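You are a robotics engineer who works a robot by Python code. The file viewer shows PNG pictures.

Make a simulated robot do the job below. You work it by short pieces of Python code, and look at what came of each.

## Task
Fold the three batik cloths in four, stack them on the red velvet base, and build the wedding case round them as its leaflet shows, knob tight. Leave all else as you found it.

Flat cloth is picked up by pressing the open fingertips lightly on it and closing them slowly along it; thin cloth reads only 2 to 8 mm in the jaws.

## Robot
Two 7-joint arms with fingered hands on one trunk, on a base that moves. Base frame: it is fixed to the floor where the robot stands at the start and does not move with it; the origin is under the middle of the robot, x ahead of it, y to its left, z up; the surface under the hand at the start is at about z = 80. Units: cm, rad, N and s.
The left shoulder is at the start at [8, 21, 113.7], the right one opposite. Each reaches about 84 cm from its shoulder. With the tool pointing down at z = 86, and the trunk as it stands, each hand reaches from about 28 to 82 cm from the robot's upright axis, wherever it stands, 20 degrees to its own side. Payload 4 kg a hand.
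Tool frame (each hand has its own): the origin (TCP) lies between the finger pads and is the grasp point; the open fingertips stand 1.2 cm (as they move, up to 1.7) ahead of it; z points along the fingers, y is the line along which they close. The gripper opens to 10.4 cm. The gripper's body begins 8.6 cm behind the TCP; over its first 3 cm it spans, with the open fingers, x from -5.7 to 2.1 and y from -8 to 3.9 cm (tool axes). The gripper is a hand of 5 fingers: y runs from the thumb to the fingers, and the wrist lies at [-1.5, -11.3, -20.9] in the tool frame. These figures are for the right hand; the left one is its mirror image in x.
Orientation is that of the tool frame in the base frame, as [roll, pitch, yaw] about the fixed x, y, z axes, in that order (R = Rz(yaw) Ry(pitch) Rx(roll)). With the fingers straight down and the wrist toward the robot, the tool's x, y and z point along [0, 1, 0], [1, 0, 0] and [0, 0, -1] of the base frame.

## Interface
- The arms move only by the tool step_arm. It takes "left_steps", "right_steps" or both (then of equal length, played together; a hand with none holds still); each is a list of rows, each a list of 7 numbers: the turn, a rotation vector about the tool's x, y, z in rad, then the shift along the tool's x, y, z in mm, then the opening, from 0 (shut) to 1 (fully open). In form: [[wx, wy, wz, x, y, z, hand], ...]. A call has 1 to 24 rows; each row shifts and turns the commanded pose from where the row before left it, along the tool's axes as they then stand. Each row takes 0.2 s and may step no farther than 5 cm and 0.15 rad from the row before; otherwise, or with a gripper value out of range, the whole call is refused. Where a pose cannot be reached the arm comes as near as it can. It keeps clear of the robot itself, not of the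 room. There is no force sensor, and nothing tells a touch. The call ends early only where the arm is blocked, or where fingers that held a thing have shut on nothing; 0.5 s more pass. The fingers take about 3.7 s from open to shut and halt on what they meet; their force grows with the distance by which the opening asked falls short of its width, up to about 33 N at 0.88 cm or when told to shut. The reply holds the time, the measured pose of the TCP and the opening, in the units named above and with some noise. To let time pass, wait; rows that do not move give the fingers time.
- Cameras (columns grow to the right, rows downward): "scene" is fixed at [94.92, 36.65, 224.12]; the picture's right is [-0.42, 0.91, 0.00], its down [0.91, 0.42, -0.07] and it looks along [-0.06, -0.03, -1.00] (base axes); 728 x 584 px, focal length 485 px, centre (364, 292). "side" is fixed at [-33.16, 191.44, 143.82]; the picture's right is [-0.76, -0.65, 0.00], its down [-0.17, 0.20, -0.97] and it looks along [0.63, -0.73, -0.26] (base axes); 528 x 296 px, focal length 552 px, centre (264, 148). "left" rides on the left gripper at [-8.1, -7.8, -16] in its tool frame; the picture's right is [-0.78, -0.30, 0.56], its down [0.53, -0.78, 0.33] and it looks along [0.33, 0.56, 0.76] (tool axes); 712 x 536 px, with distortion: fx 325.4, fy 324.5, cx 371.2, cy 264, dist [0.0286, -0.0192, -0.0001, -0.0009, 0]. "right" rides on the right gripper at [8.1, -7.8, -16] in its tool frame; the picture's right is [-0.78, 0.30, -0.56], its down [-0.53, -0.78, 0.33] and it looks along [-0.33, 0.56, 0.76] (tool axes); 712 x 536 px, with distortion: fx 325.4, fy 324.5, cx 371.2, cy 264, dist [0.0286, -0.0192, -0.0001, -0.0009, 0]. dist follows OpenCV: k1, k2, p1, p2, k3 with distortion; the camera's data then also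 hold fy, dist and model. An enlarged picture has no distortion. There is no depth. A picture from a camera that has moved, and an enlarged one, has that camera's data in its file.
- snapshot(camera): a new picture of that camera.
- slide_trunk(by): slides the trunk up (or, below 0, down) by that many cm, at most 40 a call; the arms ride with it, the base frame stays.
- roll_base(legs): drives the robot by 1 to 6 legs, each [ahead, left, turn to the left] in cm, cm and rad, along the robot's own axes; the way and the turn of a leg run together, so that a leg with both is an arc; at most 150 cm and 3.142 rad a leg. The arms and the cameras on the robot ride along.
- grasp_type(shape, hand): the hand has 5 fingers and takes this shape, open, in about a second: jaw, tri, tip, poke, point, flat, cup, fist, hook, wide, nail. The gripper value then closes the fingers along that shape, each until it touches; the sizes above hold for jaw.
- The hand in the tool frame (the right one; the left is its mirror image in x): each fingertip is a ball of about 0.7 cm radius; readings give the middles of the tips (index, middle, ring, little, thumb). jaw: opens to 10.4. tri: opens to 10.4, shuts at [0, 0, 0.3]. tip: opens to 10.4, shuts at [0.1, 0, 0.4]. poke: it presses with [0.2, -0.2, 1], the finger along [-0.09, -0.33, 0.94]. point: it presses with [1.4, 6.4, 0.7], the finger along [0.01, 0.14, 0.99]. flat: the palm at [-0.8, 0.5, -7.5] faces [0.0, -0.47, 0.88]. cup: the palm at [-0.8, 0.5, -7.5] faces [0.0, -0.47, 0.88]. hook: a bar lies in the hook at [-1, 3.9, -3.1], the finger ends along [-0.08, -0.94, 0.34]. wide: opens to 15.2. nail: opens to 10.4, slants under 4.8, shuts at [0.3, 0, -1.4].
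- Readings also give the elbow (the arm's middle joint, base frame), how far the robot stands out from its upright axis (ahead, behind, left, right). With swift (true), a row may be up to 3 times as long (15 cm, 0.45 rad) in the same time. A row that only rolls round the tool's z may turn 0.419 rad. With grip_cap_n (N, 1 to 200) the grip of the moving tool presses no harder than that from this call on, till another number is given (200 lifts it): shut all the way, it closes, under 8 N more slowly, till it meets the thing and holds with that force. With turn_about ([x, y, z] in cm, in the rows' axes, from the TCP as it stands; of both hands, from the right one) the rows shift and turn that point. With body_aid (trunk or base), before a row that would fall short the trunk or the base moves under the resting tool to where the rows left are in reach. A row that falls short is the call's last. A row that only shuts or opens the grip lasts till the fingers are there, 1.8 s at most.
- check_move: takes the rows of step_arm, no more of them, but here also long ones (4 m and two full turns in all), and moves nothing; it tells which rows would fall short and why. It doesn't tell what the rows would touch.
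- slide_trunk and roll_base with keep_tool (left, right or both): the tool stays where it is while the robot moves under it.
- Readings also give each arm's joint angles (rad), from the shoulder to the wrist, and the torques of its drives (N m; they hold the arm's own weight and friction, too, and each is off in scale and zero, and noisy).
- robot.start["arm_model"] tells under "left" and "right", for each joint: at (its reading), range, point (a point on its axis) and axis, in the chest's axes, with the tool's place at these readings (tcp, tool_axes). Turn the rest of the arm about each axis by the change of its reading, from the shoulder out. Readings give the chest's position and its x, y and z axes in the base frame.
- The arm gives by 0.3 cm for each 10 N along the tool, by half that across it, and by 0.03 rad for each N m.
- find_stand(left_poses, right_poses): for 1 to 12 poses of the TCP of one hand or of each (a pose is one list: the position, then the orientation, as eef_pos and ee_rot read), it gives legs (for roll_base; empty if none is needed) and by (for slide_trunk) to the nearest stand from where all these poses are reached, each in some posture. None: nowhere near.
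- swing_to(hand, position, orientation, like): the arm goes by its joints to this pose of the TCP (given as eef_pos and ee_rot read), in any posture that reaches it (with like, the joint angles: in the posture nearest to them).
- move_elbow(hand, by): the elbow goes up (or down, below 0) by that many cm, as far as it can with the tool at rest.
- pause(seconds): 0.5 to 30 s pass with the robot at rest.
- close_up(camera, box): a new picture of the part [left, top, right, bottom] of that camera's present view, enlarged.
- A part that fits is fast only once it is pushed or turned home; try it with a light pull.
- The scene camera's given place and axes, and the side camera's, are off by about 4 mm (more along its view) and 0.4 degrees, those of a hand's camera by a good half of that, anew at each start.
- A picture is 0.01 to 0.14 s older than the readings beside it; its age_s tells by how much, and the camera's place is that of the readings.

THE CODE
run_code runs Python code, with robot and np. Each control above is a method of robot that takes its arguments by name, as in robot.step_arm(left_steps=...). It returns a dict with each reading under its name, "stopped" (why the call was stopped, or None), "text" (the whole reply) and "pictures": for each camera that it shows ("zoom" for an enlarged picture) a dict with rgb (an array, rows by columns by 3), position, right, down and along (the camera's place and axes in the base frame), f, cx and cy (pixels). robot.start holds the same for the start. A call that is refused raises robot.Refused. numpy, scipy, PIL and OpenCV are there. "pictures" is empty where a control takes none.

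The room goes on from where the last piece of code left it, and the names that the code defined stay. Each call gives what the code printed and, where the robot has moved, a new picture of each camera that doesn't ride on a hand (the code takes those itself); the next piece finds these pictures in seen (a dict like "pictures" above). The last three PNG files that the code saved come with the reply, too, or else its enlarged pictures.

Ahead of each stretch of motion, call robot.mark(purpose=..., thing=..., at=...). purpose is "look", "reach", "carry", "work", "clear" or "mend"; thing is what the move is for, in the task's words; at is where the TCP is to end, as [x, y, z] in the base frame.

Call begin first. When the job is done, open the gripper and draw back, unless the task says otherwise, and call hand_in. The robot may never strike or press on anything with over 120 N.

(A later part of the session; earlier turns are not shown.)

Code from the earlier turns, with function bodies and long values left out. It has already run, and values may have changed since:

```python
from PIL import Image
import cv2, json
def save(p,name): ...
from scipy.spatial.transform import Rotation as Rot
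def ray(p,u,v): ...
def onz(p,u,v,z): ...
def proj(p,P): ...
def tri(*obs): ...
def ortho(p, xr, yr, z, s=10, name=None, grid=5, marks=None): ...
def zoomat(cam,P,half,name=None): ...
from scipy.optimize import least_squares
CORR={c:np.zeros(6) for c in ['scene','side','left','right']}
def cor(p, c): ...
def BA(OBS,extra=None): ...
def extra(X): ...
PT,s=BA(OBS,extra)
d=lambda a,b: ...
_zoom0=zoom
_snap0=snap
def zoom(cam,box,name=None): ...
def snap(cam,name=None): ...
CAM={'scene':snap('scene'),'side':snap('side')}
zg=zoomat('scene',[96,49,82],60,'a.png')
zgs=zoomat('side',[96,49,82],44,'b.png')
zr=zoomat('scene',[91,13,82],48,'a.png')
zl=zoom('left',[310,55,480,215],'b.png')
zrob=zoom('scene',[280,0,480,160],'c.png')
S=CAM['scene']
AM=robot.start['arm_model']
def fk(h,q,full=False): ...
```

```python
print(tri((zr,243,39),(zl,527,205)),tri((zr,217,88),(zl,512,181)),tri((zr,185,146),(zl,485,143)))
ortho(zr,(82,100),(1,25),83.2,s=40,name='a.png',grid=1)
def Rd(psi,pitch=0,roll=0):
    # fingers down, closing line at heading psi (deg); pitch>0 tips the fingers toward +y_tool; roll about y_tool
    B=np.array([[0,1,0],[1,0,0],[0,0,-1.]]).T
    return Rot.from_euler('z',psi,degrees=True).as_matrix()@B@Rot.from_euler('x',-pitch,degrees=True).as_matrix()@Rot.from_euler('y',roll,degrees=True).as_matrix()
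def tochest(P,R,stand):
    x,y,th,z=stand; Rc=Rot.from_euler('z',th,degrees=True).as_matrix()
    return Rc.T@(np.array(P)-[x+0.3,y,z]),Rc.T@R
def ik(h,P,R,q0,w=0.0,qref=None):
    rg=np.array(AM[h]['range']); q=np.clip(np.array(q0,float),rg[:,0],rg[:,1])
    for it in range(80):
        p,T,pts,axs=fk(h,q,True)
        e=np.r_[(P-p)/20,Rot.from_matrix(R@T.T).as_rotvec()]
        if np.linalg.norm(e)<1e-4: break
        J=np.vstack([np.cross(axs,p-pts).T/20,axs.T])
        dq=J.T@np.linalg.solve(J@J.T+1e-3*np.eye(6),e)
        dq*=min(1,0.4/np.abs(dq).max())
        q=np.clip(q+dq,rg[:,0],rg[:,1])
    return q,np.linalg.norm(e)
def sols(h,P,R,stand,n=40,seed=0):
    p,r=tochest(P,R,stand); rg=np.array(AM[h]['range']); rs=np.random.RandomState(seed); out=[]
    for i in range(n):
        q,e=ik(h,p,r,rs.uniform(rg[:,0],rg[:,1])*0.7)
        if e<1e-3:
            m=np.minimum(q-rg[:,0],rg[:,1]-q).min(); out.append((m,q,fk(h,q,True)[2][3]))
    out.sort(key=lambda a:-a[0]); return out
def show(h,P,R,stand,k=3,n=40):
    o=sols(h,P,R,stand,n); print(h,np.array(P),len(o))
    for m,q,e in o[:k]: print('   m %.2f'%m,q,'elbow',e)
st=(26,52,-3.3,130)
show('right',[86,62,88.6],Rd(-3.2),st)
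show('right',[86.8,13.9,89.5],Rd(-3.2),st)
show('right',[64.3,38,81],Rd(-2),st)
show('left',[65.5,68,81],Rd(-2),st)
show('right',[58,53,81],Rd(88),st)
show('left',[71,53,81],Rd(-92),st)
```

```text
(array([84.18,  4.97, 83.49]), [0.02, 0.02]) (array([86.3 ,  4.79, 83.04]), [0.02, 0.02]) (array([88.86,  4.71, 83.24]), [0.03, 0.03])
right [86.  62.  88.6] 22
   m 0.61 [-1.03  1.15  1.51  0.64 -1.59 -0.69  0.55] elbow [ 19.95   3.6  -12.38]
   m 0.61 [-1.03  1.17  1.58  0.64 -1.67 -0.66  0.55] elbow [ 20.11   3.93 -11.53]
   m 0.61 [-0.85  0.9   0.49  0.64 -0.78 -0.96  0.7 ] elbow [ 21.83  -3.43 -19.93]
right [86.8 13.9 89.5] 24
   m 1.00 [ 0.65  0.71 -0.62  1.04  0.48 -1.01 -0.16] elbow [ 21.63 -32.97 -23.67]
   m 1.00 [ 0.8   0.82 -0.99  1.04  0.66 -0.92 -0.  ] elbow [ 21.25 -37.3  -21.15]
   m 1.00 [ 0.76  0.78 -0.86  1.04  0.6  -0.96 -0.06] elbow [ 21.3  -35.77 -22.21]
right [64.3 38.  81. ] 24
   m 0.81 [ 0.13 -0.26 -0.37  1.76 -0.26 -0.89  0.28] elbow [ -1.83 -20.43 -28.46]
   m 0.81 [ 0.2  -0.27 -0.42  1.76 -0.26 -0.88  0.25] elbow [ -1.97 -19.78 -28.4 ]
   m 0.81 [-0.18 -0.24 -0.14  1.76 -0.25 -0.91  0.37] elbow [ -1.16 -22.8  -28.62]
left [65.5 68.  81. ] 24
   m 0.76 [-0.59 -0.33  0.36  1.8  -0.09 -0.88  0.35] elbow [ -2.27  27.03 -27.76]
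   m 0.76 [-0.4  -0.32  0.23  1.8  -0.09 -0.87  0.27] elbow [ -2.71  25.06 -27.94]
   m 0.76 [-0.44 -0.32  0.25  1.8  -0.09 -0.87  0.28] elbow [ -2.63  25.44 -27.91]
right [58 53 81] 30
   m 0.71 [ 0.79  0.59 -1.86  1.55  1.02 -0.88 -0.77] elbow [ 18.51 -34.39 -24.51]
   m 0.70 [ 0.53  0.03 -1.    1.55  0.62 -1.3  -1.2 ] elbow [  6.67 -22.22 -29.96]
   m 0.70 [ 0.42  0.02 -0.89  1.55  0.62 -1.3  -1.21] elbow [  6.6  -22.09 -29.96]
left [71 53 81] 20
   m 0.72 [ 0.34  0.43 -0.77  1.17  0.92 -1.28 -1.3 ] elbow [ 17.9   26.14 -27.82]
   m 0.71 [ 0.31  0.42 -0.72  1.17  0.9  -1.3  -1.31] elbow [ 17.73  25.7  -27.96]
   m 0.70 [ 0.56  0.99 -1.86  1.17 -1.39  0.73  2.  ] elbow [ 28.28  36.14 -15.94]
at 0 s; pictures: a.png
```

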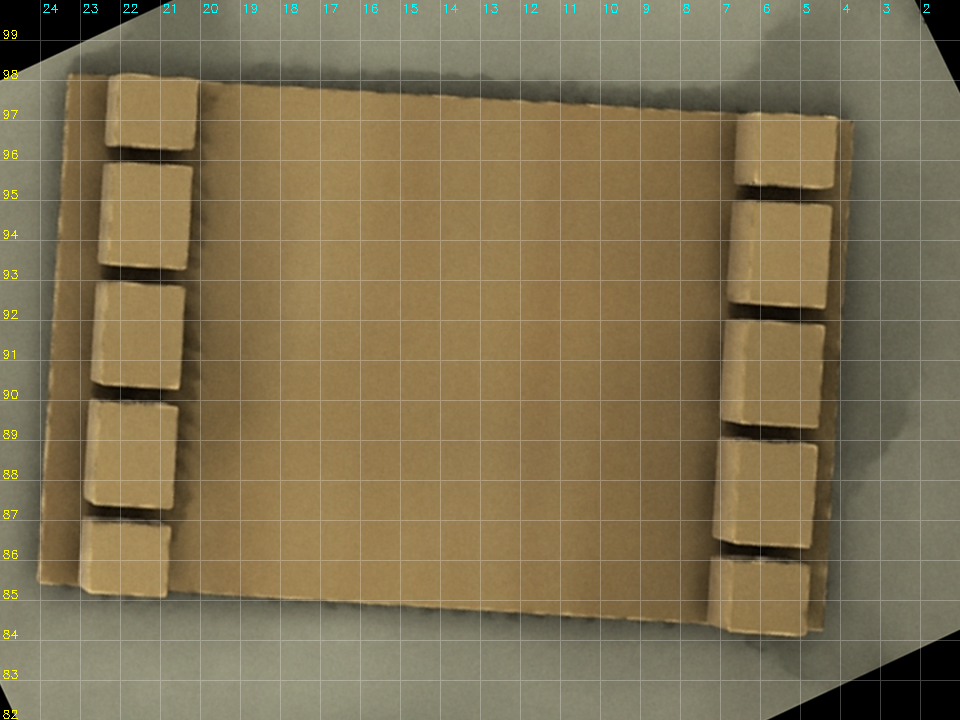

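```python
r=robot.snapshot(camera='left'); print(r.keys(), r['text'])
r=robot.check_move(right_steps=[[0,0,1.0,100,0,0,1]]); print(r)
r=robot.check_move(right_steps=[[0,0,0,0,600,0,1]]); print(r['text'])
r=robot.find_stand(right_poses=[[86,62,88.6,3.1416,0,1.515],[87,14,90,3.1416,0,1.515]]); print(r)
print([m for m in dir(robot) if not m.startswith('_')])
```

```text
dict_keys(['stopped', 'text', 'taken', 'pictures']) taken
{'stopped': None, 'text': "right hand would fall short: row 1 (row 1: the arm would meet the robot's body; short by 0.7 cm and 0.07 rad; the last pose is in reach with the trunk moved by -5.0 cm; with body_aid the robot looks for a place from which the rows are in reach)\nright fingertips at the last pose, as now bent (base frame): [[57.2, -23.6, 108.7], [55.9, -24.6, 108.6], [54.4, -25.5, 109.0], [53.1, -26.1, 110.9], [50.4, -14.0, 108.8]]", 'right hand would fall short': "row 1 (row 1: the arm would meet the robot's body; short by 0.7 cm and 0.07 rad; the last pose is in reach with the trunk moved by -5.0 cm; with body_aid the robot looks for a place from which the rows are in reach)", 'right fingertips at the last pose, as now bent (base frame)': [[57.2, -23.6, 108.7], [55.9, -24.6, 108.6], [54.4, -25.5, 109.0], [53.1, -26.1, 110.9], [50.4, -14.0, 108.8]], 'pictures': {}}
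right hand would fall short: row 1 (row 1: joint 4 at its end (1 is at the shoulder); short by 37.3 cm and 0.0 rad; no clear posture reaches the last pose from here; it does with the base 45.0 cm ahead and 0.0 to the left; with body_aid the robot looks for a place from which the rows are in reach)
right fingertips at the last pose, as now bent (base frame): [[119.4, -28.3, 108.7], [119.5, -30.0, 108.6], [119.5, -31.7, 109.0], [119.3, -33.2, 110.9], [107.7, -28.9, 108.8]]
{'stopped': None, 'text': 'legs: [[30.0, 52.5, 0.0]]\nby: 0.0', 'legs': [[30.0, 52.5, 0.0]], 'by': 0.0, 'pictures': {}}
['Refused', 'start']
at 0 s; pictures: scene, side
```

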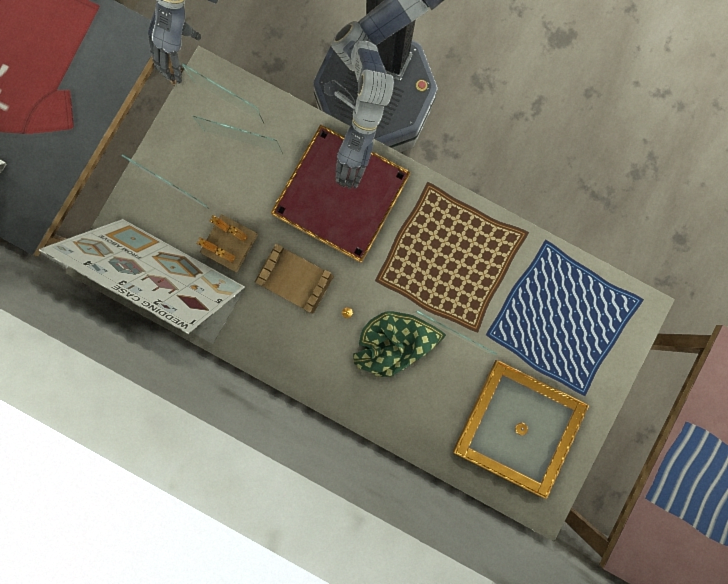

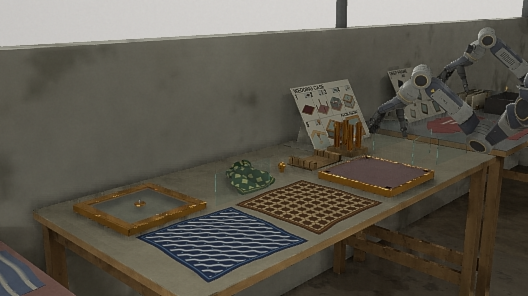

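```python
from scipy.spatial.transform import Slerp
LAST=dict(robot.start); CMD={}; GR={'left':1.0,'right':1.0}; FT=[]
def meas(h,r=None):
    r=r or LAST
    return np.array(r[h+'_eef_pos'],float),Rot.from_euler('xyz',r[h+'_ee_rot']).as_matrix()
def sync(*hs):
    for h in hs or ('left','right'): CMD[h]=meas(h)
sync()
def ypr(R):
    M=R@np.array([[0,1,0],[1,0,0],[0,0,-1.]]); return Rot.from_matrix(M).as_euler('ZYX',degrees=True)
def report(r,hs=('left','right'),tips=False):
    if r.get('stopped'): print('STOPPED',r['stopped'])
    for h in hs:
        P,R=meas(h,r); c=CMD[h]
        print(h[0],'t%.1f'%r['time'],P,'ypr',ypr(R),'err',P-c[0],np.degrees(Rot.from_matrix(R@c[1].T).as_rotvec()),'w',r[h+'_gripper_width'],'q',np.array(r[h+'_joint angles']),'el',r[h+'_elbow'])
        if tips: print('   tips',r[h+'_fingertips'],'tq',r[h+'_joint torques'])
def took(r):
    LAST.update(r)
    for h in('left','right'): FT.append((h,r[h+'_shape'],r[h+'_gripper_width'],r[h+'_fingertips']))
    return r
def plan(wp,v=4.0,w=0.11,gv=0.06,sm=2.0):
    # wp: hand -> list of (P,R,g[,v]); None keeps the former value
    hs=list(wp); n=len(wp[hs[0]]); K={}
    for h in hs:
        k=[(CMD[h][0],CMD[h][1],GR[h],v)]
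        for a in wp[h]:
            a=list(a)+[None]*(4-len(a))
            k.append((k[-1][0] if a[0] is None else np.array(a[0],float),k[-1][1] if a[1] is None else a[1],k[-1][2] if a[2] is None else a[2],a[3] or v))
        K[h]=k
    T=[0]
    for i in range(n):
        T.append(T[-1]+max(1e-3,max(max(np.linalg.norm(K[h][i+1][0]-K[h][i][0])/K[h][i+1][3],Rot.from_matrix(K[h][i][1].T@K[h][i+1][1]).magnitude()/w,abs(K[h][i+1][2]-K[h][i][2])/gv) for h in hs)))
    N=max(1,int(np.ceil(T[-1]+sm-1e-6))); T=np.array(T)*(N-sm)/T[-1] if N>sm else np.array(T)*N/T[-1]
    if N<=sm: sm=0
    out={}
    for h in hs:
        Ps=np.array([k[0] for k in K[h]]); sl=Slerp(T,Rot.from_matrix([k[1] for k in K[h]])); G=[k[2] for k in K[h]]; seq=[]
        for j in range(1,N+1):
            ts=np.clip(j-np.linspace(0,sm,11),0,T[-1])
            seq.append((np.array([np.interp(ts,T,Ps[:,i]).mean() for i in range(3)]),sl(ts).mean().as_matrix(),float(np.interp(ts,T,G).mean())))
        out[h]=seq
    return out
def rowsof(seq,P,R):
    rows=[]
    for p,r,g in seq:
        rows.append([float(x) for x in np.r_[Rot.from_matrix(R.T@r).as_rotvec(),10*R.T@(p-P),min(1,max(0,g))]]); P,R=p,r
    return rows
def play(S,quiet=False,tips=False,**kw):
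    hs=list(S); N=len(S[hs[0]]); nc=int(np.ceil(N/24)); cut=np.linspace(0,N,nc+1).round().astype(int)
    for a,b in zip(cut[:-1],cut[1:]):
        r=took(robot.step_arm(**{h+'_steps':rowsof(S[h][a:b],*CMD[h]) for h in hs},**kw))
        for h in hs: CMD[h]=S[h][b-1][:2]; GR[h]=S[h][b-1][2]
        extra_=[k for k in r if k not in robot.start]
        if extra_: print({k:r[k] for k in extra_})
        if r['stopped']: report(r,hs,True); print(r['text']); sync(*hs); raise RuntimeError('stopped')
    if not quiet: report(r,hs,tips)
    return r
def check(S):
    hs=list(S); N=len(S[hs[0]]); idx=np.unique(np.linspace(0,N-1,min(N,24)).round().astype(int))
    r=robot.check_move(**{h+'_steps':rowsof([S[h][i] for i in idx],*CMD[h]) for h in hs})
    bad='short' in r['text'] and 'would fall short' in r['text']
    return (not bad),r['text']
def go(left=None,right=None,v=4.0,w=0.11,gv=0.06,sm=2.0,dry=False,chk=True,**kw):
    wp={h:x for h,x in(('left',left),('right',right)) if x is not None}
    S=plan(wp,v,w,gv,sm)
    if chk or dry:
        ok,t=check(S)
        if dry: print(len(S[list(S)[0]]),'rows',t); return ok
        if not ok: print(t); raise RuntimeError('would fall short')
    return play(S,**kw)
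def stand(): 
    x,y,th=LAST['robot x, y, heading']; return (x,y,np.degrees(th),LAST['chest position'][2])
def rollto(x,y,th=0,**kw):
    x0,y0,t0=LAST['robot x, y, heading']; dt=np.radians(th)-t0
    if abs(dt)<0.012: dt=0
    a=t0+dt/2; d=np.array([x-x0,y-y0]); k=1 if dt==0 else (dt/2)/np.sin(dt/2)
    leg=[float(k*(d[0]*np.cos(a)+d[1]*np.sin(a))),float(k*(-d[0]*np.sin(a)+d[1]*np.cos(a))),float(dt)]
    r=took(robot.roll_base(legs=[leg],**kw)); sync(); print('base',r['robot x, y, heading'],r['chest position'],r['stopped']); return r
def trunk(by,**kw):
    r=took(robot.slide_trunk(by=by,**kw)); sync(); print('chest',r['chest position'],r['stopped']); return r
def swing(h,P,R,like=None):
    kw={} if like is None else {'like':[float(x) for x in like]}
    r=took(robot.swing_to(hand=h,position=[float(x) for x in P],orientation=[float(x) for x in Rot.from_matrix(R).as_euler('xyz')],**kw)); CMD[h]=(np.array(P,float),R); report(r,[h]); return r
def mark(p,t,at): robot.mark(purpose=p,thing=t,at=[round(float(x),1) for x in at])
mark('reach','glass pane beside the green cloth',[86,62,88.6])
trunk(14.5)
r=rollto(20,58,0); report(r); print(r['text'])
```

```text
chest [0.39, -0.15, 128.15] None
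base [20.21, 58.35, -0.015] [20.64, 58.24, 128.15] None
l t6.1 [ 77.6   74.38 112.83] ypr [-0.5   0.09  0.29] err [0. 0. 0.] [0. 0. 0.] w 10.36 q [-0.64  1.11  0.8   1.64 -0.66 -1.71 -0.45] el [48.5, 62.5, 113.5]
r t6.1 [ 73.8   28.84 123.34] ypr [-0.39  0.09  0.17] err [0. 0. 0.] [0. 0. 0.] w 10.36 q [ 0.92  1.51 -0.87  1.6   1.14 -1.72  0.47] el [44.8, 12.7, 124.9]
time: 6.1
left_eef_pos: [77.6, 74.38, 112.83]
left_ee_rot: [-3.14, -0.005, 1.562]
left_gripper_width: 10.36
left_shape: jaw
left_fingertips: [[-0.57, 5.78, 0.27], [1.08, 5.85, 0.42], [2.78, 5.98, 0.03], [4.34, 5.72, -1.88], [-0.03, -5.91, 0.21]]
left_joint angles: [-0.639, 1.108, 0.801, 1.637, -0.663, -1.712, -0.447]
left_joint torques: [0.99, 12.2, -4.28, 2.1, 0.43, 0.92, -0.13]
left_elbow: [48.5, 62.5, 113.5]
right_eef_pos: [73.8, 28.84, 123.34]
right_ee_rot: [-3.14, -0.003, 1.564]
right_gripper_width: 10.36
right_shape: jaw
right_fingertips: [[0.63, 5.78, 0.31], [-1.14, 5.94, 0.38], [-2.83, 5.87, -0.02], [-4.35, 5.69, -1.98], [0.02, -5.86, 0.22]]
right_joint angles: [0.92, 1.506, -0.866, 1.6, 1.143, -1.717, 0.475]
right_joint torques: [0.51, 13.81, 4.14, 0.35, -0.46, 0.8, -0.05]
right_elbow: [44.8, 12.7, 124.9]
trunk travel left (down, up): [-65.7, 18.3]
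robot x, y, heading: [20.21, 58.35, -0.015]
stands out: [65.0, 27.0, 30.0, 53.0]
chest position: [20.64, 58.24, 128.15]
chest axes: [[1.0, -0.0075, -0.0026], [0.0075, 1.0, 0.0022], [0.0026, -0.0022, 1.0]]
at 6 s; pictures: scene, side
```

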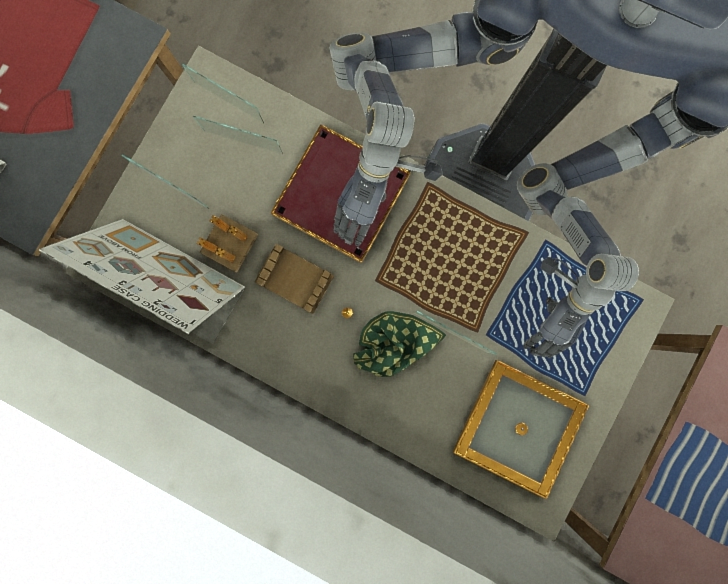

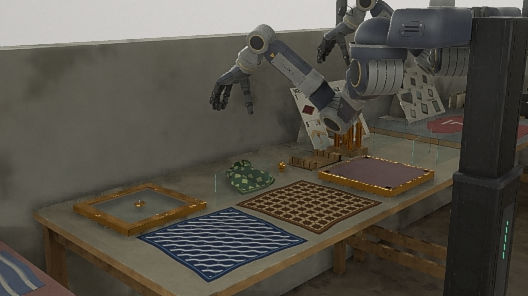

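```python
def stand():
    c=LAST['chest position']; a=LAST['chest axes'][0]; return (c[0]-0.3,c[1],np.degrees(np.arctan2(a[1],a[0])),c[2])
def rollto(x,y,th=0,**kw):
    x0,y0,t0,_=stand(); t0=np.radians(t0); dt=np.radians(th)-t0
    if abs(dt)<0.015: dt=0
    a=t0+dt/2; d=np.array([x-x0,y-y0]); k=1 if dt==0 else (dt/2)/np.sin(dt/2)
    leg=[float(k*(d[0]*np.cos(a)+d[1]*np.sin(a))),float(k*(-d[0]*np.sin(a)+d[1]*np.cos(a))),float(dt)]
    r=took(robot.roll_base(legs=[leg],**kw)); sync(); print('base',np.array(stand()),r['stopped']); return r
mark('reach','brown batik cloth',[65,76,93])
o=sols('left',[65,76,93],Rd(-2),stand()); 
like=min(o,key=lambda a:abs(a[2][1]-28))[1]; print(like)
swing('left',[65,76,93],Rd(-2),like)
P4=(PT['p4TR']+PT['p4TL'])/2; d4=PT['p4TL']-PT['p4TR']; psi4=np.degrees(np.arctan2(-d4[0],d4[1])); print(P4,psi4)
r=took(robot.grasp_type(shape='tri',hand='right')); print(r['right_fingertips'],r['right_gripper_width'])
go(right=[([P4[0],P4[1],96.5],Rd(psi4),0.35)],dry=True)
```

```text
[ 0.79  0.08 -0.88  2.    0.02 -1.41  0.08]
l t10.0 [65.02 76.03 93.04] ypr [-2.22 -0.09  0.29] err [0.02 0.03 0.04] [ 0.28 -0.1  -0.22] w 10.36 q [ 0.74  0.08 -0.83  2.01  0.01 -1.42  0.07] el [28.2, 81.2, 98.1]
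[85.99 62.02 90.76] -3.1628135220024105
[[0.82, 5.74, 0.26], [-0.9, 5.88, 0.36], [-2.49, -0.8, -5.05], [-3.68, -0.92, -5.66], [0.02, -5.86, 0.22]] 10.24
14 rows every row is in reach
right fingertips at the last pose, as now bent (base frame): [[91.8, 62.7, 96.3], [91.8, 61.0, 96.2], [85.0, 59.8, 101.7], [84.8, 58.6, 102.2], [80.0, 62.6, 96.4]]
at 11 s; pictures: scene, side
```

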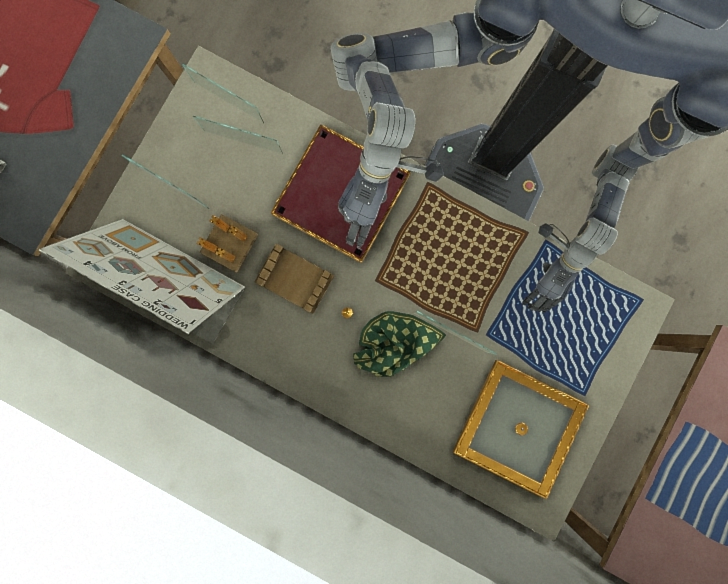

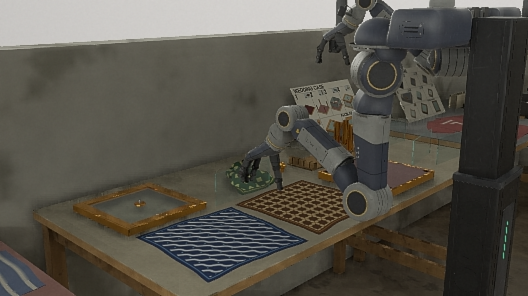

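```python
mark('reach','glass pane beside the green cloth',[P4[0],P4[1],88.7])
go(right=[([P4[0],P4[1],94.5],Rd(psi4),0.35)],tips=True)
def draw(p,pts,name,lines=(),col=(255,0,255),r=4):
    im=np.ascontiguousarray(p['rgb']).copy()
    for P in pts:
        u,v=proj(p,P); cv2.circle(im,(int(round(u*8)),int(round(v*8))),r*8,col,1,cv2.LINE_AA,3)
    for A,B in lines:
        a=proj(p,A);b=proj(p,B); cv2.line(im,tuple(int(round(x*8)) for x in a),tuple(int(round(x*8)) for x in b),(0,0,255),1,cv2.LINE_AA,3)
    Image.fromarray(im).save(name)
def tipsw(h):
    P,R=meas(h); return P+np.array(LAST[h+'_fingertips'])@R.T
pr=snap('right'); draw(pr,[PT[k] for k in['p4TR','p4TL','p4BR','p4BL','greenC','brownFL']]+list(tipsw('right')),'a.png')
pl=snap('left'); draw(pl,[PT[k] for k in['p4TR','p4TL','p4BR','p4BL','greenC','brownFL','sFL','sNL']]+list(tipsw('left')),'b.png')
```

```text
{"right joints allow a turn about the tool's z of": [0.698, -1.396]}
r t14.8 [85.94 62.28 94.59] ypr [-3.31 -0.21 -0.11] err [-0.05  0.26  0.09] [-0.13 -0.2  -0.15] w 3.68 q [-0.08  1.19 -1.29  0.83  0.55 -1.14  1.06] el [55.9, 37.5, 116.6]
   tips [[0.76, 2.51, 0.3], [-0.93, 2.42, 0.27], [-2.48, -0.62, -5.59], [-3.6, -0.81, -6.18], [-0.05, -2.6, 0.28]] tq [1.07, 17.94, 3.19, 3.27, -0.7, 0.31, -0.03]
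at 15 s; pictures: scene, side, a.png, b.png
```

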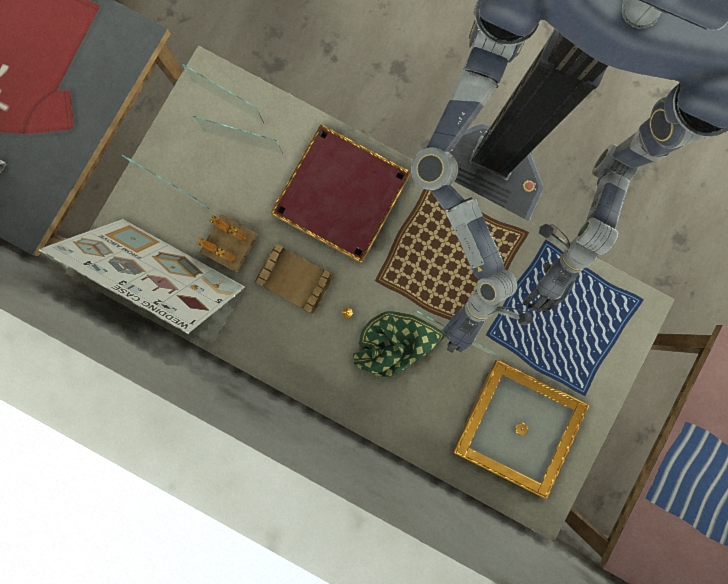

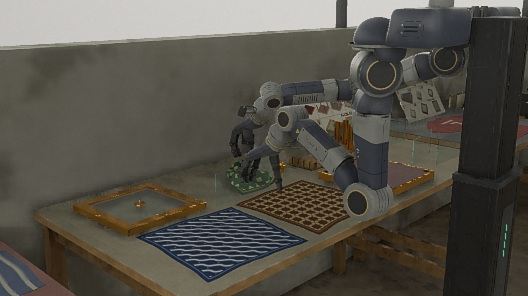

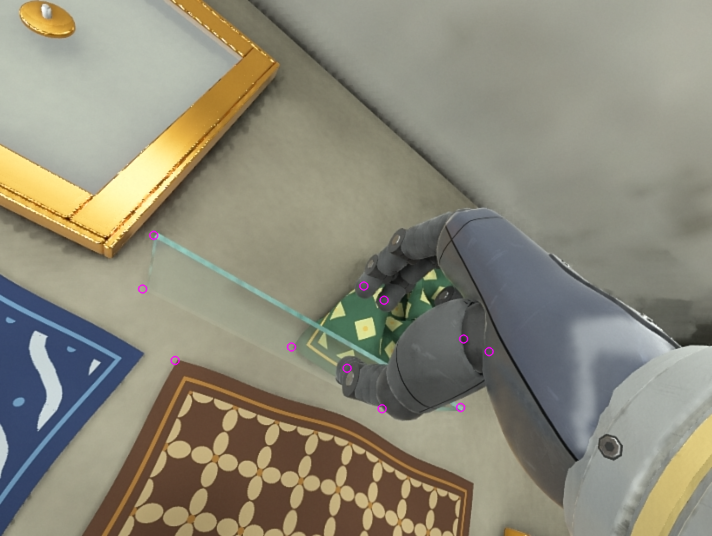

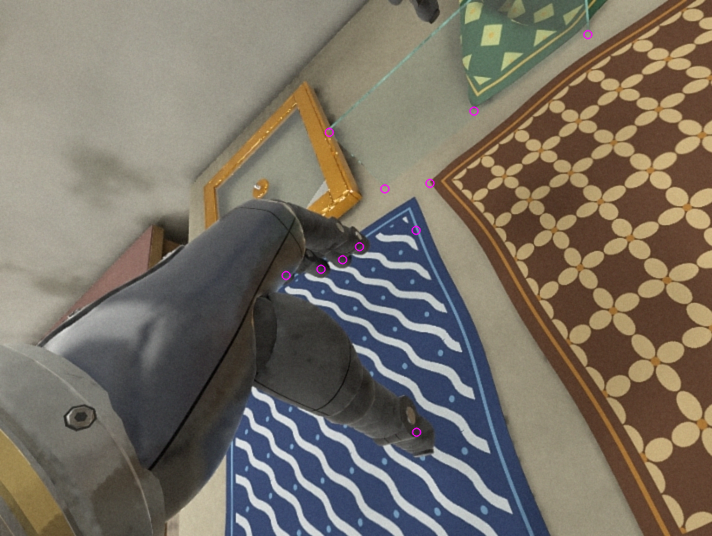

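```python
def gray(im):
    g=cv2.cvtColor(im,cv2.COLOR_RGB2GRAY).astype(np.float32); return cv2.GaussianBlur(g,(0,0),1.2)
def pmatch(pa,pb,x,y,z,half=2.5,srch=1.5,s=15):
    # where the patch at (x,y) of pa lies in pb (both laid on plane z)
    for p in(pa,pb):
        for dx in(-1,1):
            for dy in(-1,1):
                u,v=proj(p,[x+dx*(half+srch),y+dy*(half+srch),z]); H,W=p['rgb'].shape[:2]
                if not(0<u<W and 0<v<H): return None
    A=gray(ortho(pa,(x-half,x+half),(y-half,y+half),z,s,grid=0)); B=gray(ortho(pb,(x-half-srch,x+half+srch),(y-half-srch,y+half+srch),z,s,grid=0))
    m=cv2.matchTemplate(B,A,cv2.TM_CCOEFF_NORMED); i,j=np.unravel_index(m.argmax(),m.shape)
    if i in(0,m.shape[0]-1) or j in(0,m.shape[1]-1): return None
    di=0.5*(m[i-1,j]-m[i+1,j])/(m[i-1,j]-2*m[i,j]+m[i+1,j]); dj=0.5*(m[i,j-1]-m[i,j+1])/(m[i,j-1]-2*m[i,j]+m[i,j+1])
    return np.array([x+srch-(i+di)/s,y+srch-(j+dj)/s,z]),float(m[i,j])
zc=zoomat('scene',[66,72,80],150)
zs=zoomat('side',[66,72,80],130)
for nm,p in(('right',pr),('left',pl),('side',zs)):
    print(nm)
    for x in(55,62,70,78):
        row=[]
        for y in(42,50,58,66,78,86,94):
            m=pmatch(zc,p,x,y,80.2)
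            row.append('      --      ' if m is None or m[1]<0.8 else '%5.2f %5.2f |%d'%(m[0][0]-x,m[0][1]-y,m[1]*9.9))
        print(x,'  '.join(row))
zh=zoomat('scene',meas('right')[0],40); draw(zh,tipsw('right'),'a.png')
zh2=zoomat('side',meas('left')[0],44); draw(zh2,list(tipsw('left'))+list(tipsw('right')),'b.png')
```

```text
right
55       --              --              --              --              --              --              --      
62       --              --              --              --              --              --              --      
70       --              --              --              --              --              --              --      
78       --              --         0.02  0.05 |9        --              --              --              --      
left
55       --              --              --              --              --              --              --      
62       --              --              --              --         0.00  0.10 |9        --        -0.03  0.09 |9
70       --              --              --              --              --              --              --      
78       --              --         0.13  0.00 |9        --         0.06  0.08 |9   0.08  0.18 |9        --      
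side
55       --              --              --         0.14  0.18 |9   0.12  0.17 |8        --         0.29  0.23 |9
62  0.08  0.25 |8   0.08  0.23 |9        --              --         0.08  0.18 |8        --         0.08  0.19 |9
70  0.05  0.25 |9   0.06  0.23 |9   0.11  0.19 |9        --              --         0.14  0.24 |8   0.08  0.20 |9
78  0.10  0.16 |9   0.04  0.17 |9   0.05  0.20 |9        --         0.07  0.20 |9   0.08  0.18 |9   0.07  0.20 |9
at 15 s; pictures: a.png, b.png
```

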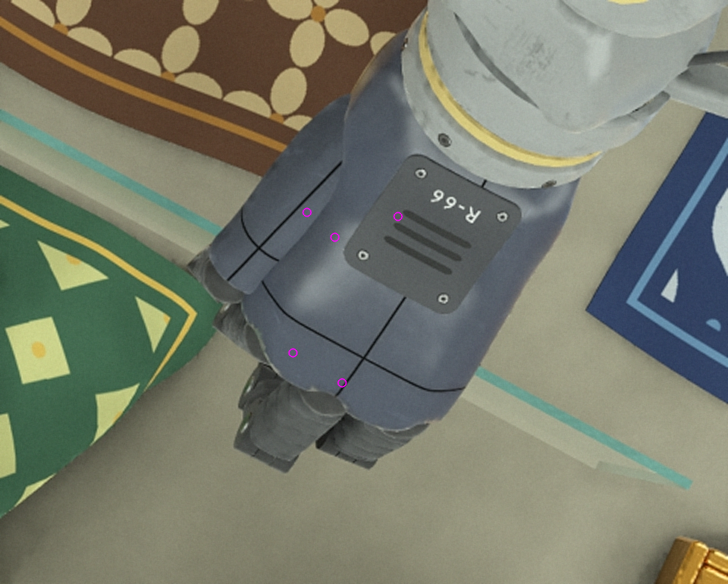

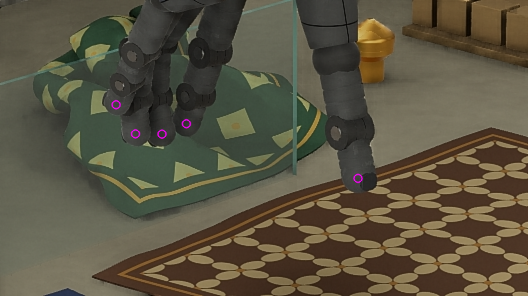

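```python
pz=zoom('right',[110,210,330,380]); draw(pz,[PT[k] for k in['p4TR','p4TL','p4BR','p4BL','greenC','brownFL','blueFR']],'a.png')
pz2=zoomat('scene',[84,68,84],45); draw(pz2,[PT[k] for k in['p4TR','p4TL','p4BR','p4BL','greenC','brownFL','blueFR']],'b.png')
print({k:v for k,v in pz.items() if k!='rgb'})
```

```text
{'position': array([ 78.54,  70.76, 110.7 ]), 'right': array([ 0.25, -0.79,  0.56]), 'down': array([-0.8 , -0.49, -0.34]), 'along': array([ 0.54, -0.37, -0.76]), 'f': 1031.4, 'cx': 829.8, 'cy': 171.3, 'age_s': 0.027}
at 15 s; pictures: a.png, b.png
```

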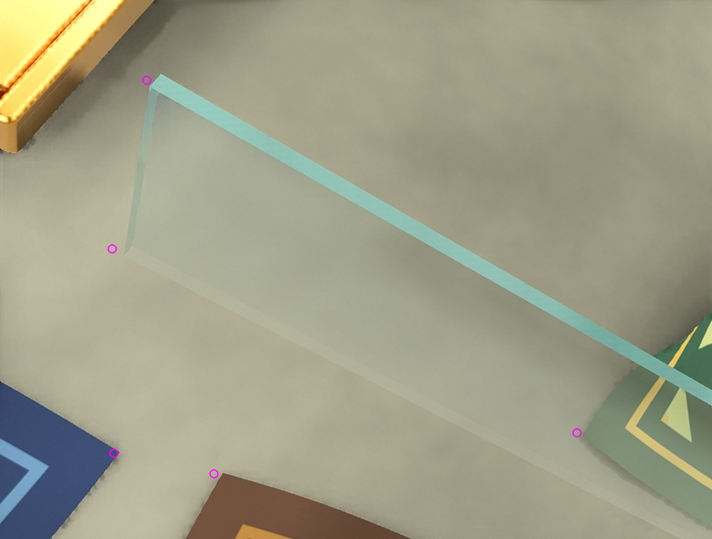

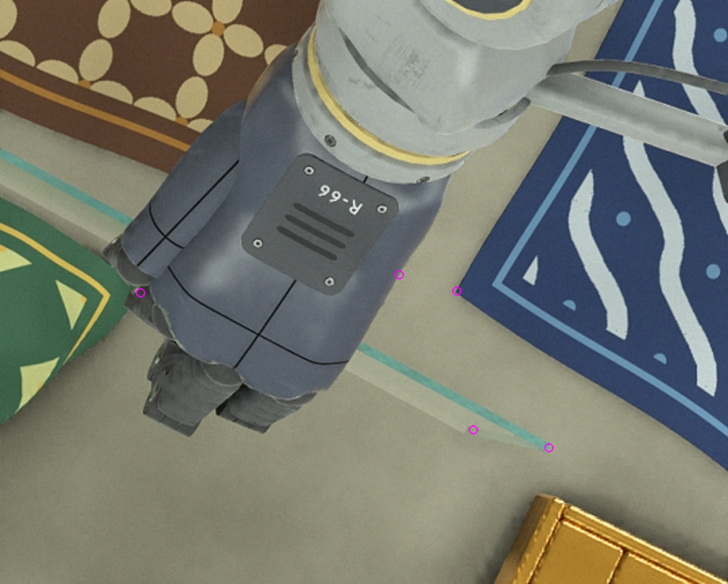

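```python
a1=onz(pz,161,74,90.72);a2=onz(pz,151,87,90.72);b1=onz(pz,700,385,90.72);b2=onz(pz,692,399,90.72)
print(a1,a2,b1,b2)
A=(a1+a2)/2;B=(b1+b2)/2; dd=(A-B)/np.linalg.norm(A-B); print(np.degrees(np.arctan2(-dd[0],dd[1])),A-12.4*dd)
def adopt(h):
    # take the measured pose as the commanded one
    sync(h)
```

```text
[86.91 74.29 90.72] [86.61 74.29 90.72] [86.17 62.55 90.72] [85.81 62.62 90.72]
-3.794919863704621 [85.94 61.92 90.72]
at 15 s; pictures: none, as the robot has not moved
```

```python
sync('right')
go(right=[([85.97,62.0,88.6],Rd(-3.3),0.2,2.0),(None,None,0.0)],gv=0.04,tips=True,grip_cap_n=20)
pr=snap('right','a.png')
zs=zoomat('side',[86,62,86],60,'b.png')
```

```text
{"right joints allow a turn about the tool's z of": [0.524, -1.222]}
r t18.4 [85.95 61.99 88.57] ypr [-3.31 -0.21 -0.11] err [-0.02 -0.01 -0.03] [-0.13 -0.2  -0.01] w 0.56 q [-0.12  1.12 -1.33  0.71  0.52 -1.    1.09] el [55.0, 38.5, 114.6]
   tips [[0.91, 0.76, 0.24], [-0.87, 0.8, 0.34], [-2.45, -0.71, -6.47], [-3.66, -0.77, -6.85], [0.08, -0.46, 0.15]] tq [1.03, 17.87, 2.89, 2.73, -0.69, 0.35, -0.04]
at 18 s; pictures: scene, side, a.png, b.png
```

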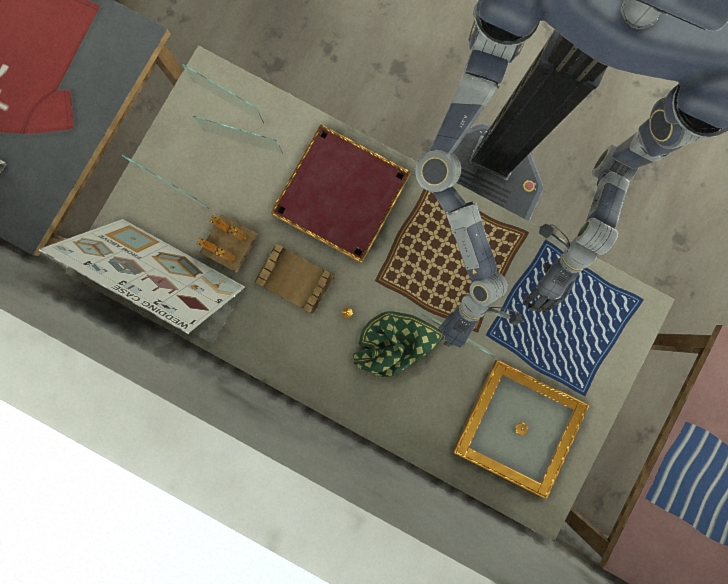

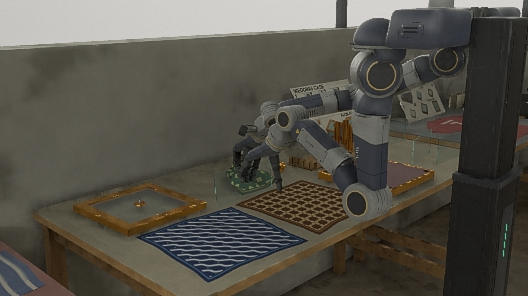

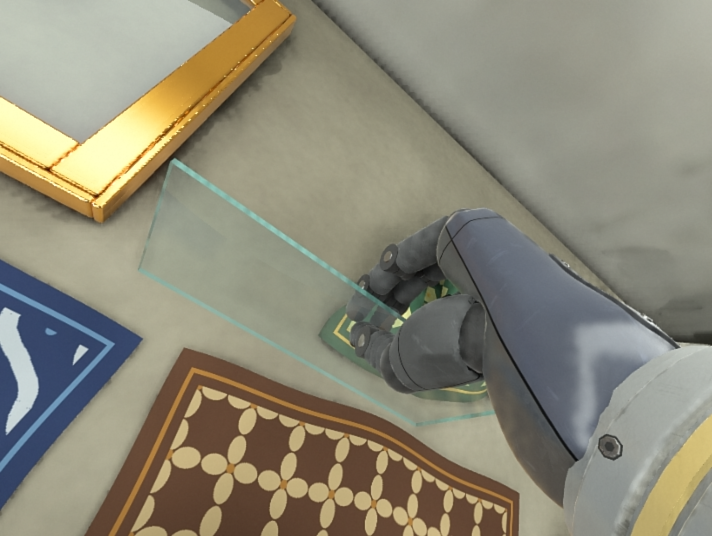

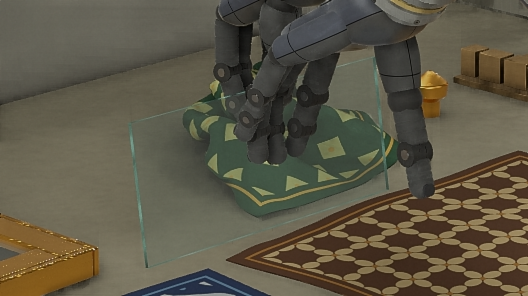

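```python
pz=zoom('right',[110,130,510,440],'a.png')
zc=zoomat('scene',[85,62,86],60,'b.png')
```

```text
at 18 s; pictures: a.png, b.png
```

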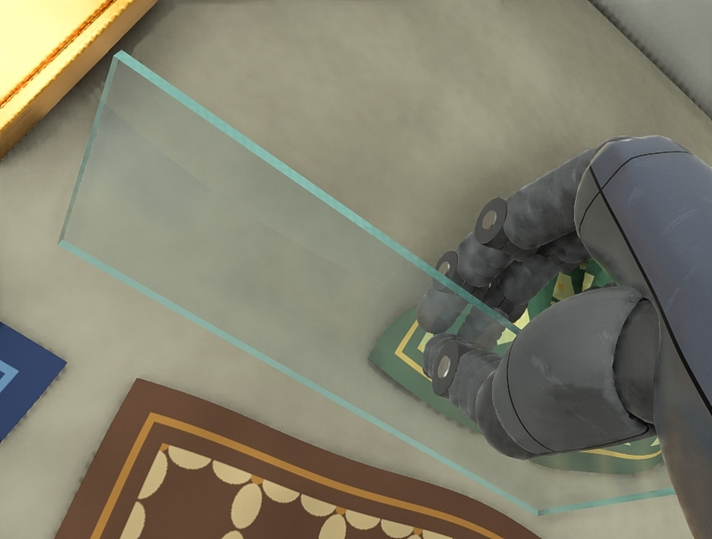

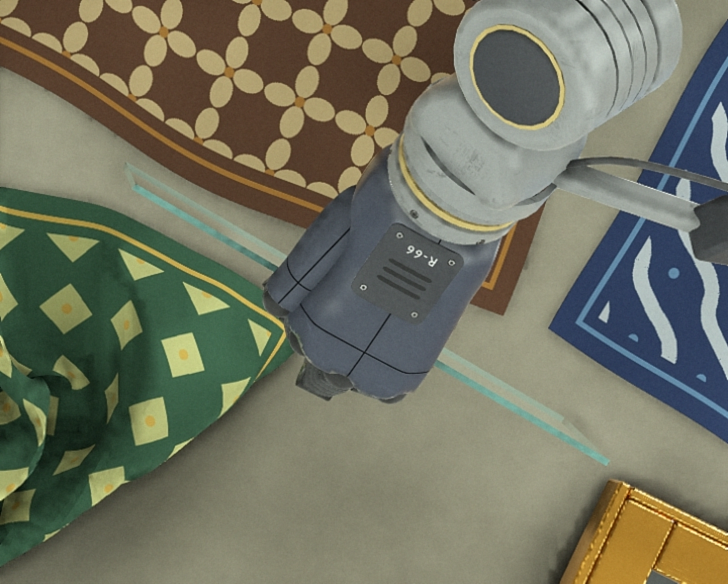

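```python
from scipy.ndimage import map_coordinates
PL,PH=24.8,10.6
def pcorners(C,R):
    # R columns: normal (x), along (y), up (z); C = middle of the bottom edge
    return {'BL':C+R@[0,PL/2,0],'BR':C+R@[0,-PL/2,0],'TL':C+R@[0,PL/2,PH],'TR':C+R@[0,-PL/2,PH]}
def pose6(x): return x[:3],Rot.from_euler('ZYX',x[3:6],degrees=True).as_matrix()
def fit_corners(obs,x0):
    def res(x):
        K=pcorners(*pose6(x)); return np.concatenate([proj(p,K[k])-[u,v] for p,k,u,v in obs])
    s=least_squares(res,x0); return s.x,s.fun
def tealmap(p):
    im=cv2.GaussianBlur(np.asarray(p['rgb']).astype(np.float32),(0,0),0.8)
    return (np.minimum(im[...,1],im[...,2]*1.08)-im[...,0])
EDG=[('TL','TR'),('BL','BR'),('TL','BL'),('TR','BR')]
def edgepts(p,K,rad,thr=8,edges=EDG):
    T=tealmap(p); H,W=T.shape; out=[]
    for a,b in edges:
        n=40 if a[0]==b[0] else 18
        for t in np.linspace(0.04,0.96,n):
            P=K[a]*(1-t)+K[b]*t
            if (P-p['position'])@p['along']<3: continue
            u=proj(p,P); d=proj(p,P+0.01*(K[b]-K[a]))-u
            if np.linalg.norm(d)<0.15: continue
            d/=np.linalg.norm(d); nn=np.array([-d[1],d[0]])
            if not(rad<u[0]<W-rad and rad<u[1]<H-rad): continue
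            s=np.arange(-rad,rad+.1,0.5)
            pr_=np.mean([map_coordinates(T,[u[1]+s*nn[1]+k*d[1],u[0]+s*nn[0]+k*d[0]],order=1,mode='nearest') for k in(-2,-1,0,1,2)],0)
            i=pr_.argmax(); lo=max(pr_[:i+1].min(),pr_[i:].min())
            if pr_[i]-lo<thr or pr_[i]<5: continue
            h=(pr_[i]+lo)/2; j=i;k=i
            while j>0 and pr_[j]>h: j-=1
            while k<len(s)-1 and pr_[k]>h: k+=1
            w=np.clip(pr_[j:k+1]-h,0,None); out.append((a,b,u+nn*(w@s[j:k+1])/w.sum()))
    return out
def fit_edges(ps,x0,rads=(14,9),free=(),name=None,prior=None,verbose=True):
    x=np.r_[x0[:6],0,0,0]
    for rad in rads:
        E=[]
        for i,p in enumerate(ps):
            K=pcorners(*pose6(x)); K={k:K[k]+(x[6:] if i in free else 0) for k in K}
            E.append([(a,b,u,ray(p,*u)) for a,b,u in edgepts(p,K,rad)])
        def res(x):
            K=pcorners(*pose6(x)); r=[]
            for i,e in enumerate(E):
                for a,b,u,(o,d) in e:
                    n=np.cross(K[b]-K[a],d); n/=np.linalg.norm(n); r.append((K[a]+(x[6:] if i in free else 0)-o)@n/0.03)
            return np.r_[r,x[6:]/0.3,(x[:6]-x0[:6])/(np.array([2,2,2,10,10,10]) if prior is None else prior)]
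        s=least_squares(res,x,loss='cauchy'); x=s.x
    if verbose: print('pane',x[:6],'off',x[6:],'n',[len(e) for e in E],'med',np.median(np.abs(s.fun))*0.03)
    if name:
        ims=[]
        for i,p in enumerate(ps):
            im=np.ascontiguousarray(p['rgb']).copy(); K=pcorners(*pose6(x))
            for a,b,u,_ in E[i]: cv2.circle(im,(int(round(u[0])),int(round(u[1]))),1,(255,0,0),-1)
            for k in K:
                u=proj(p,K[k]+(x[6:] if i in free else 0)); cv2.circle(im,(int(round(u[0])),int(round(u[1]))),5,(255,0,255),1)
            ims.append(np.pad(im,((0,584-im.shape[0]),(0,0),(0,0))))
        Image.fromarray(np.hstack(ims)).save(name)
    return x
x,f=fit_corners([(pz,'TL',117,54),(pz,'BL',62,243),(pz,'BR',539,513),(zs,'TL',131,122),(zs,'BL',146,267),(zs,'BR',387,190),(zc,'TL',608,462),(zc,'TR',134,185)],np.array([85,62,80.1,-3,8,0])); print(x,f)
x1=fit_edges([pz],x); x2=fit_edges([pz,zs,zc],x,free=(1,2),name='a.png')
```

```text
[84.92 62.05 80.19 -5.56  8.35 -0.01] [-1.59  1.12 -1.94 -2.83 -0.19 -0.3  -0.62  1.34  1.26 -1.58  1.9  -2.6  -3.02  0.86 -2.08 -0.83]
pane [84.85 62.05 80.25 -5.37  9.03  0.28] off [0. 0. 0.] n [89] med 0.0020155446122201944
pane [84.85 62.08 80.3  -5.2   8.7   0.68] off [ 0.03  0.23 -0.05] n [89, 38, 66] med 0.010985240076625555
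at 18 s; pictures: a.png
```

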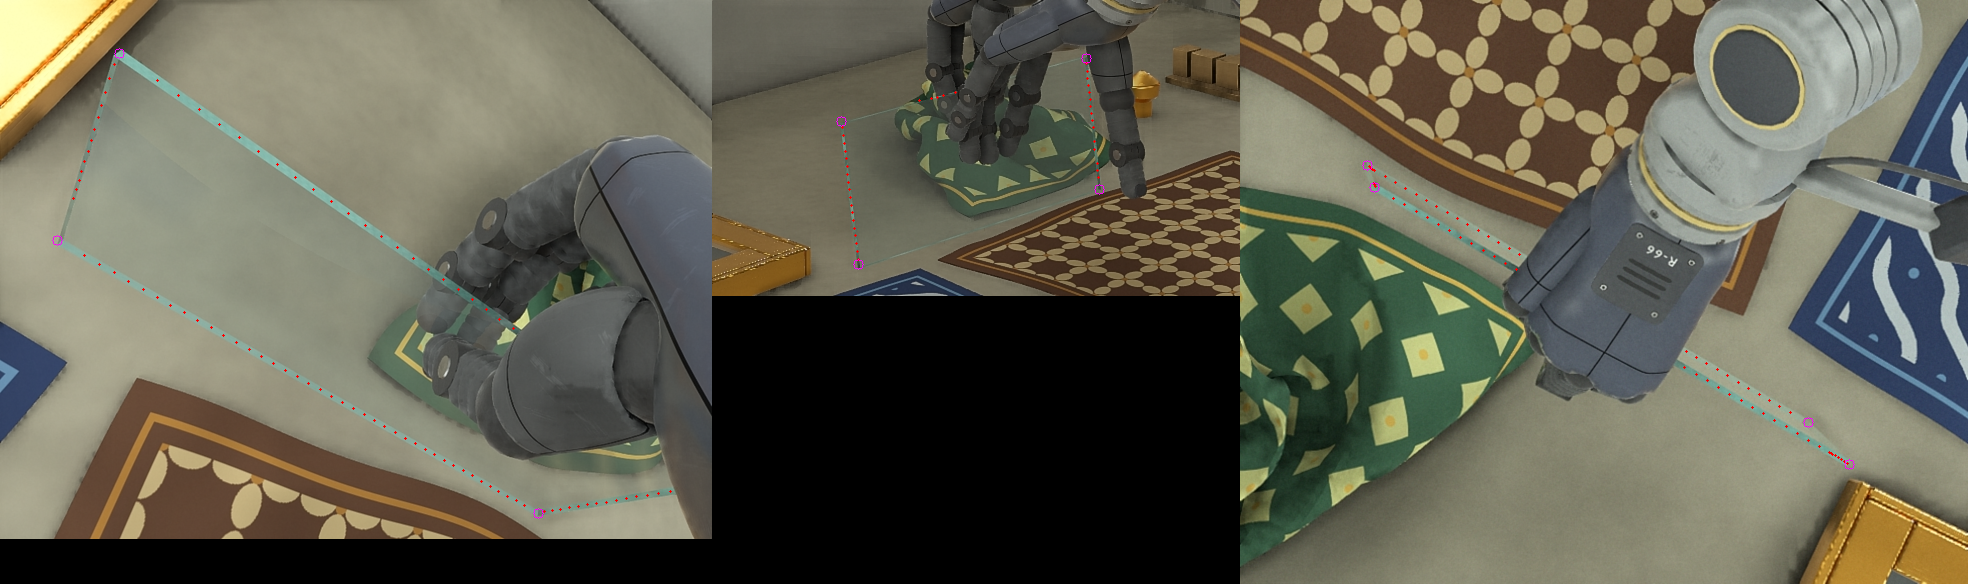

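```python
def inhand(h,C,R):
    P,T=meas(h); return T.T@(C-P),T.T@R
def handfor(rel,C,R):
    T=R@rel[1].T; return np.array(C,float)-T@rel[0],T
def Rz(a): return Rot.from_euler('z',a,degrees=True).as_matrix()
def objnow(h,rel):
    P,T=meas(h); C=P+T@rel[0]; return np.r_[C,Rot.from_matrix(T@rel[1]).as_euler('ZYX',degrees=True)]
rel=inhand('right',*pose6(x1)); print(rel[0],ypr(CMD['right'][1]))
SL=np.array([89.66,13.68])
w1=handfor(rel,[85.0,61,85.5],Rz(-4)@Rot.from_euler('y',5,degrees=True).as_matrix())
w2=handfor(rel,[86,38,87],Rz(-3.3))
w3=handfor(rel,[SL[0],SL[1],85.5],Rz(-3.3))
w4=handfor(rel,[SL[0],SL[1],84.0],Rz(-3.3))
print(w4[0],ypr(w4[1]))
mark('carry','glass pane, to its rack',w4[0]-[0,0,3.2])
go(right=[(*w1,0,2.0),(*w2,0,3.5),(*w3,0,3.5),(*w4,0,1.0)],tips=True)
pz=zoom('right',[110,130,510,470],'a.png')
x=objnow('right',rel); print(x); x1=fit_edges([pz],x)
zc=zoomat('scene',[89.6,13.7,85],55,'b.png')
```

```text
[ 0.02 -1.13  8.31] [-3.3  0.   0. ]
[89.44 13.77 92.39] [-1.17 -9.22 -0.73]
{"right joints allow a turn about the tool's z of": [0.0, 0.0]}
r t23.5 [89.58 13.77 92.31] ypr [-1.11 -8.97 -0.52] err [ 0.14 -0.   -0.08] [0.21 0.25 0.09] w 0.4 q [ 0.82  1.16 -1.33  0.67  1.31 -0.6  -0.26] el [45.2, 16.0, 115.8]
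   tips [[0.88, 0.7, 0.32], [-0.8, 0.64, 0.26], [-2.52, -0.5, -6.55], [-3.73, -0.53, -7.15], [0.08, -0.46, 0.15]] tq [1.53, 18.22, 3.36, 3.52, 0.11, 0.92, 0.02]
[89.76 13.71 83.92 -3.21  0.26  0.2 ]
pane [89.81 13.69 83.87 -0.5  -0.65 -0.12] off [0. 0. 0.] n [84] med 0.0031208124133983283
at 23 s; pictures: scene, side, a.png, b.png
```

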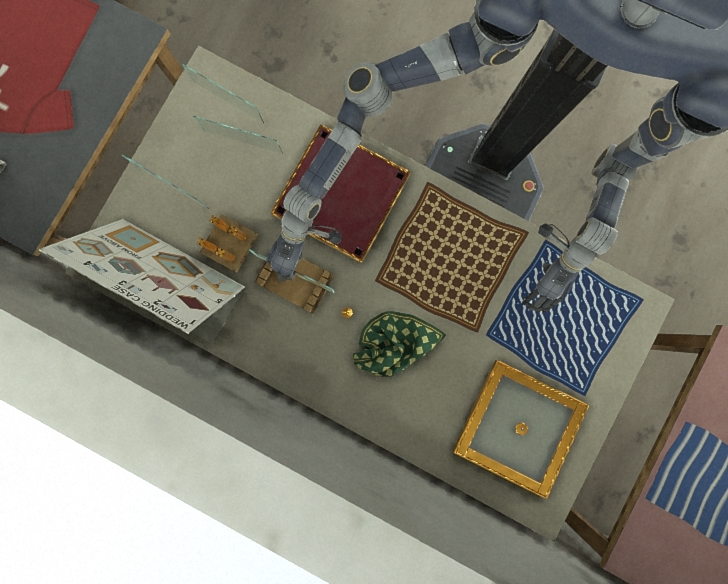

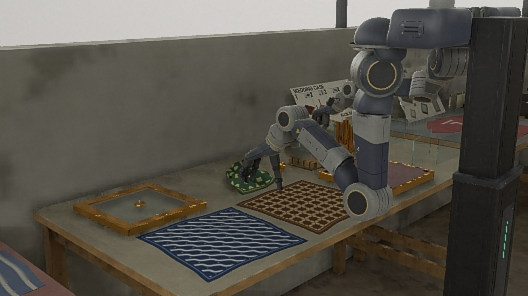

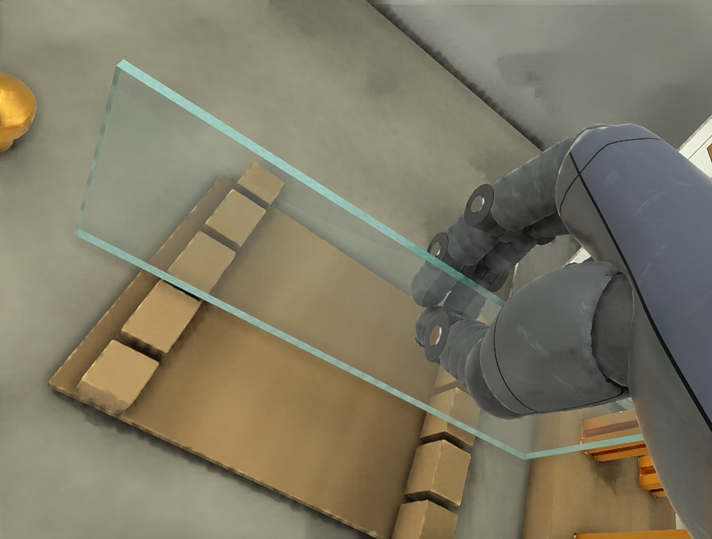

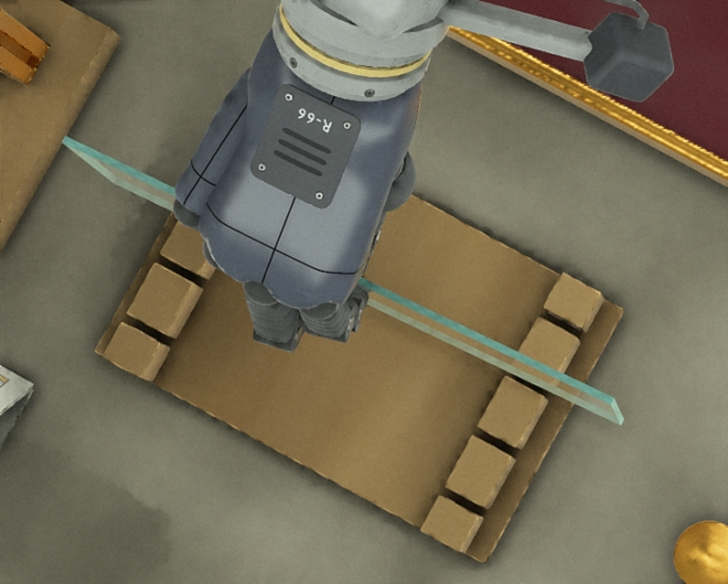

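```python
rel=inhand('right',*pose6(x1))
pz1=zoom('right',[130,250,270,380]); pz2=zoom('right',[310,330,410,450])
A=ortho(pz1,(84,94),(18,26),83.2,s=60,name='t1.png',grid=1); B=ortho(pz2,(83,93),(2,10),83.2,s=60,name='t2.png',grid=1)
Image.fromarray(np.hstack([np.array(Image.open('t1.png')),np.array(Image.open('t2.png'))])).save('a.png')
x2=fit_edges([pz,zc],x1,free=(1,))
import os; os.remove('t1.png'); os.remove('t2.png')
```

```text
pane [89.81 13.69 83.87 -0.52 -0.66 -0.16] off [-0.39 -0.75 -9.42] n [84, 53] med 0.004515691116013513
at 23 s; pictures: a.png
```

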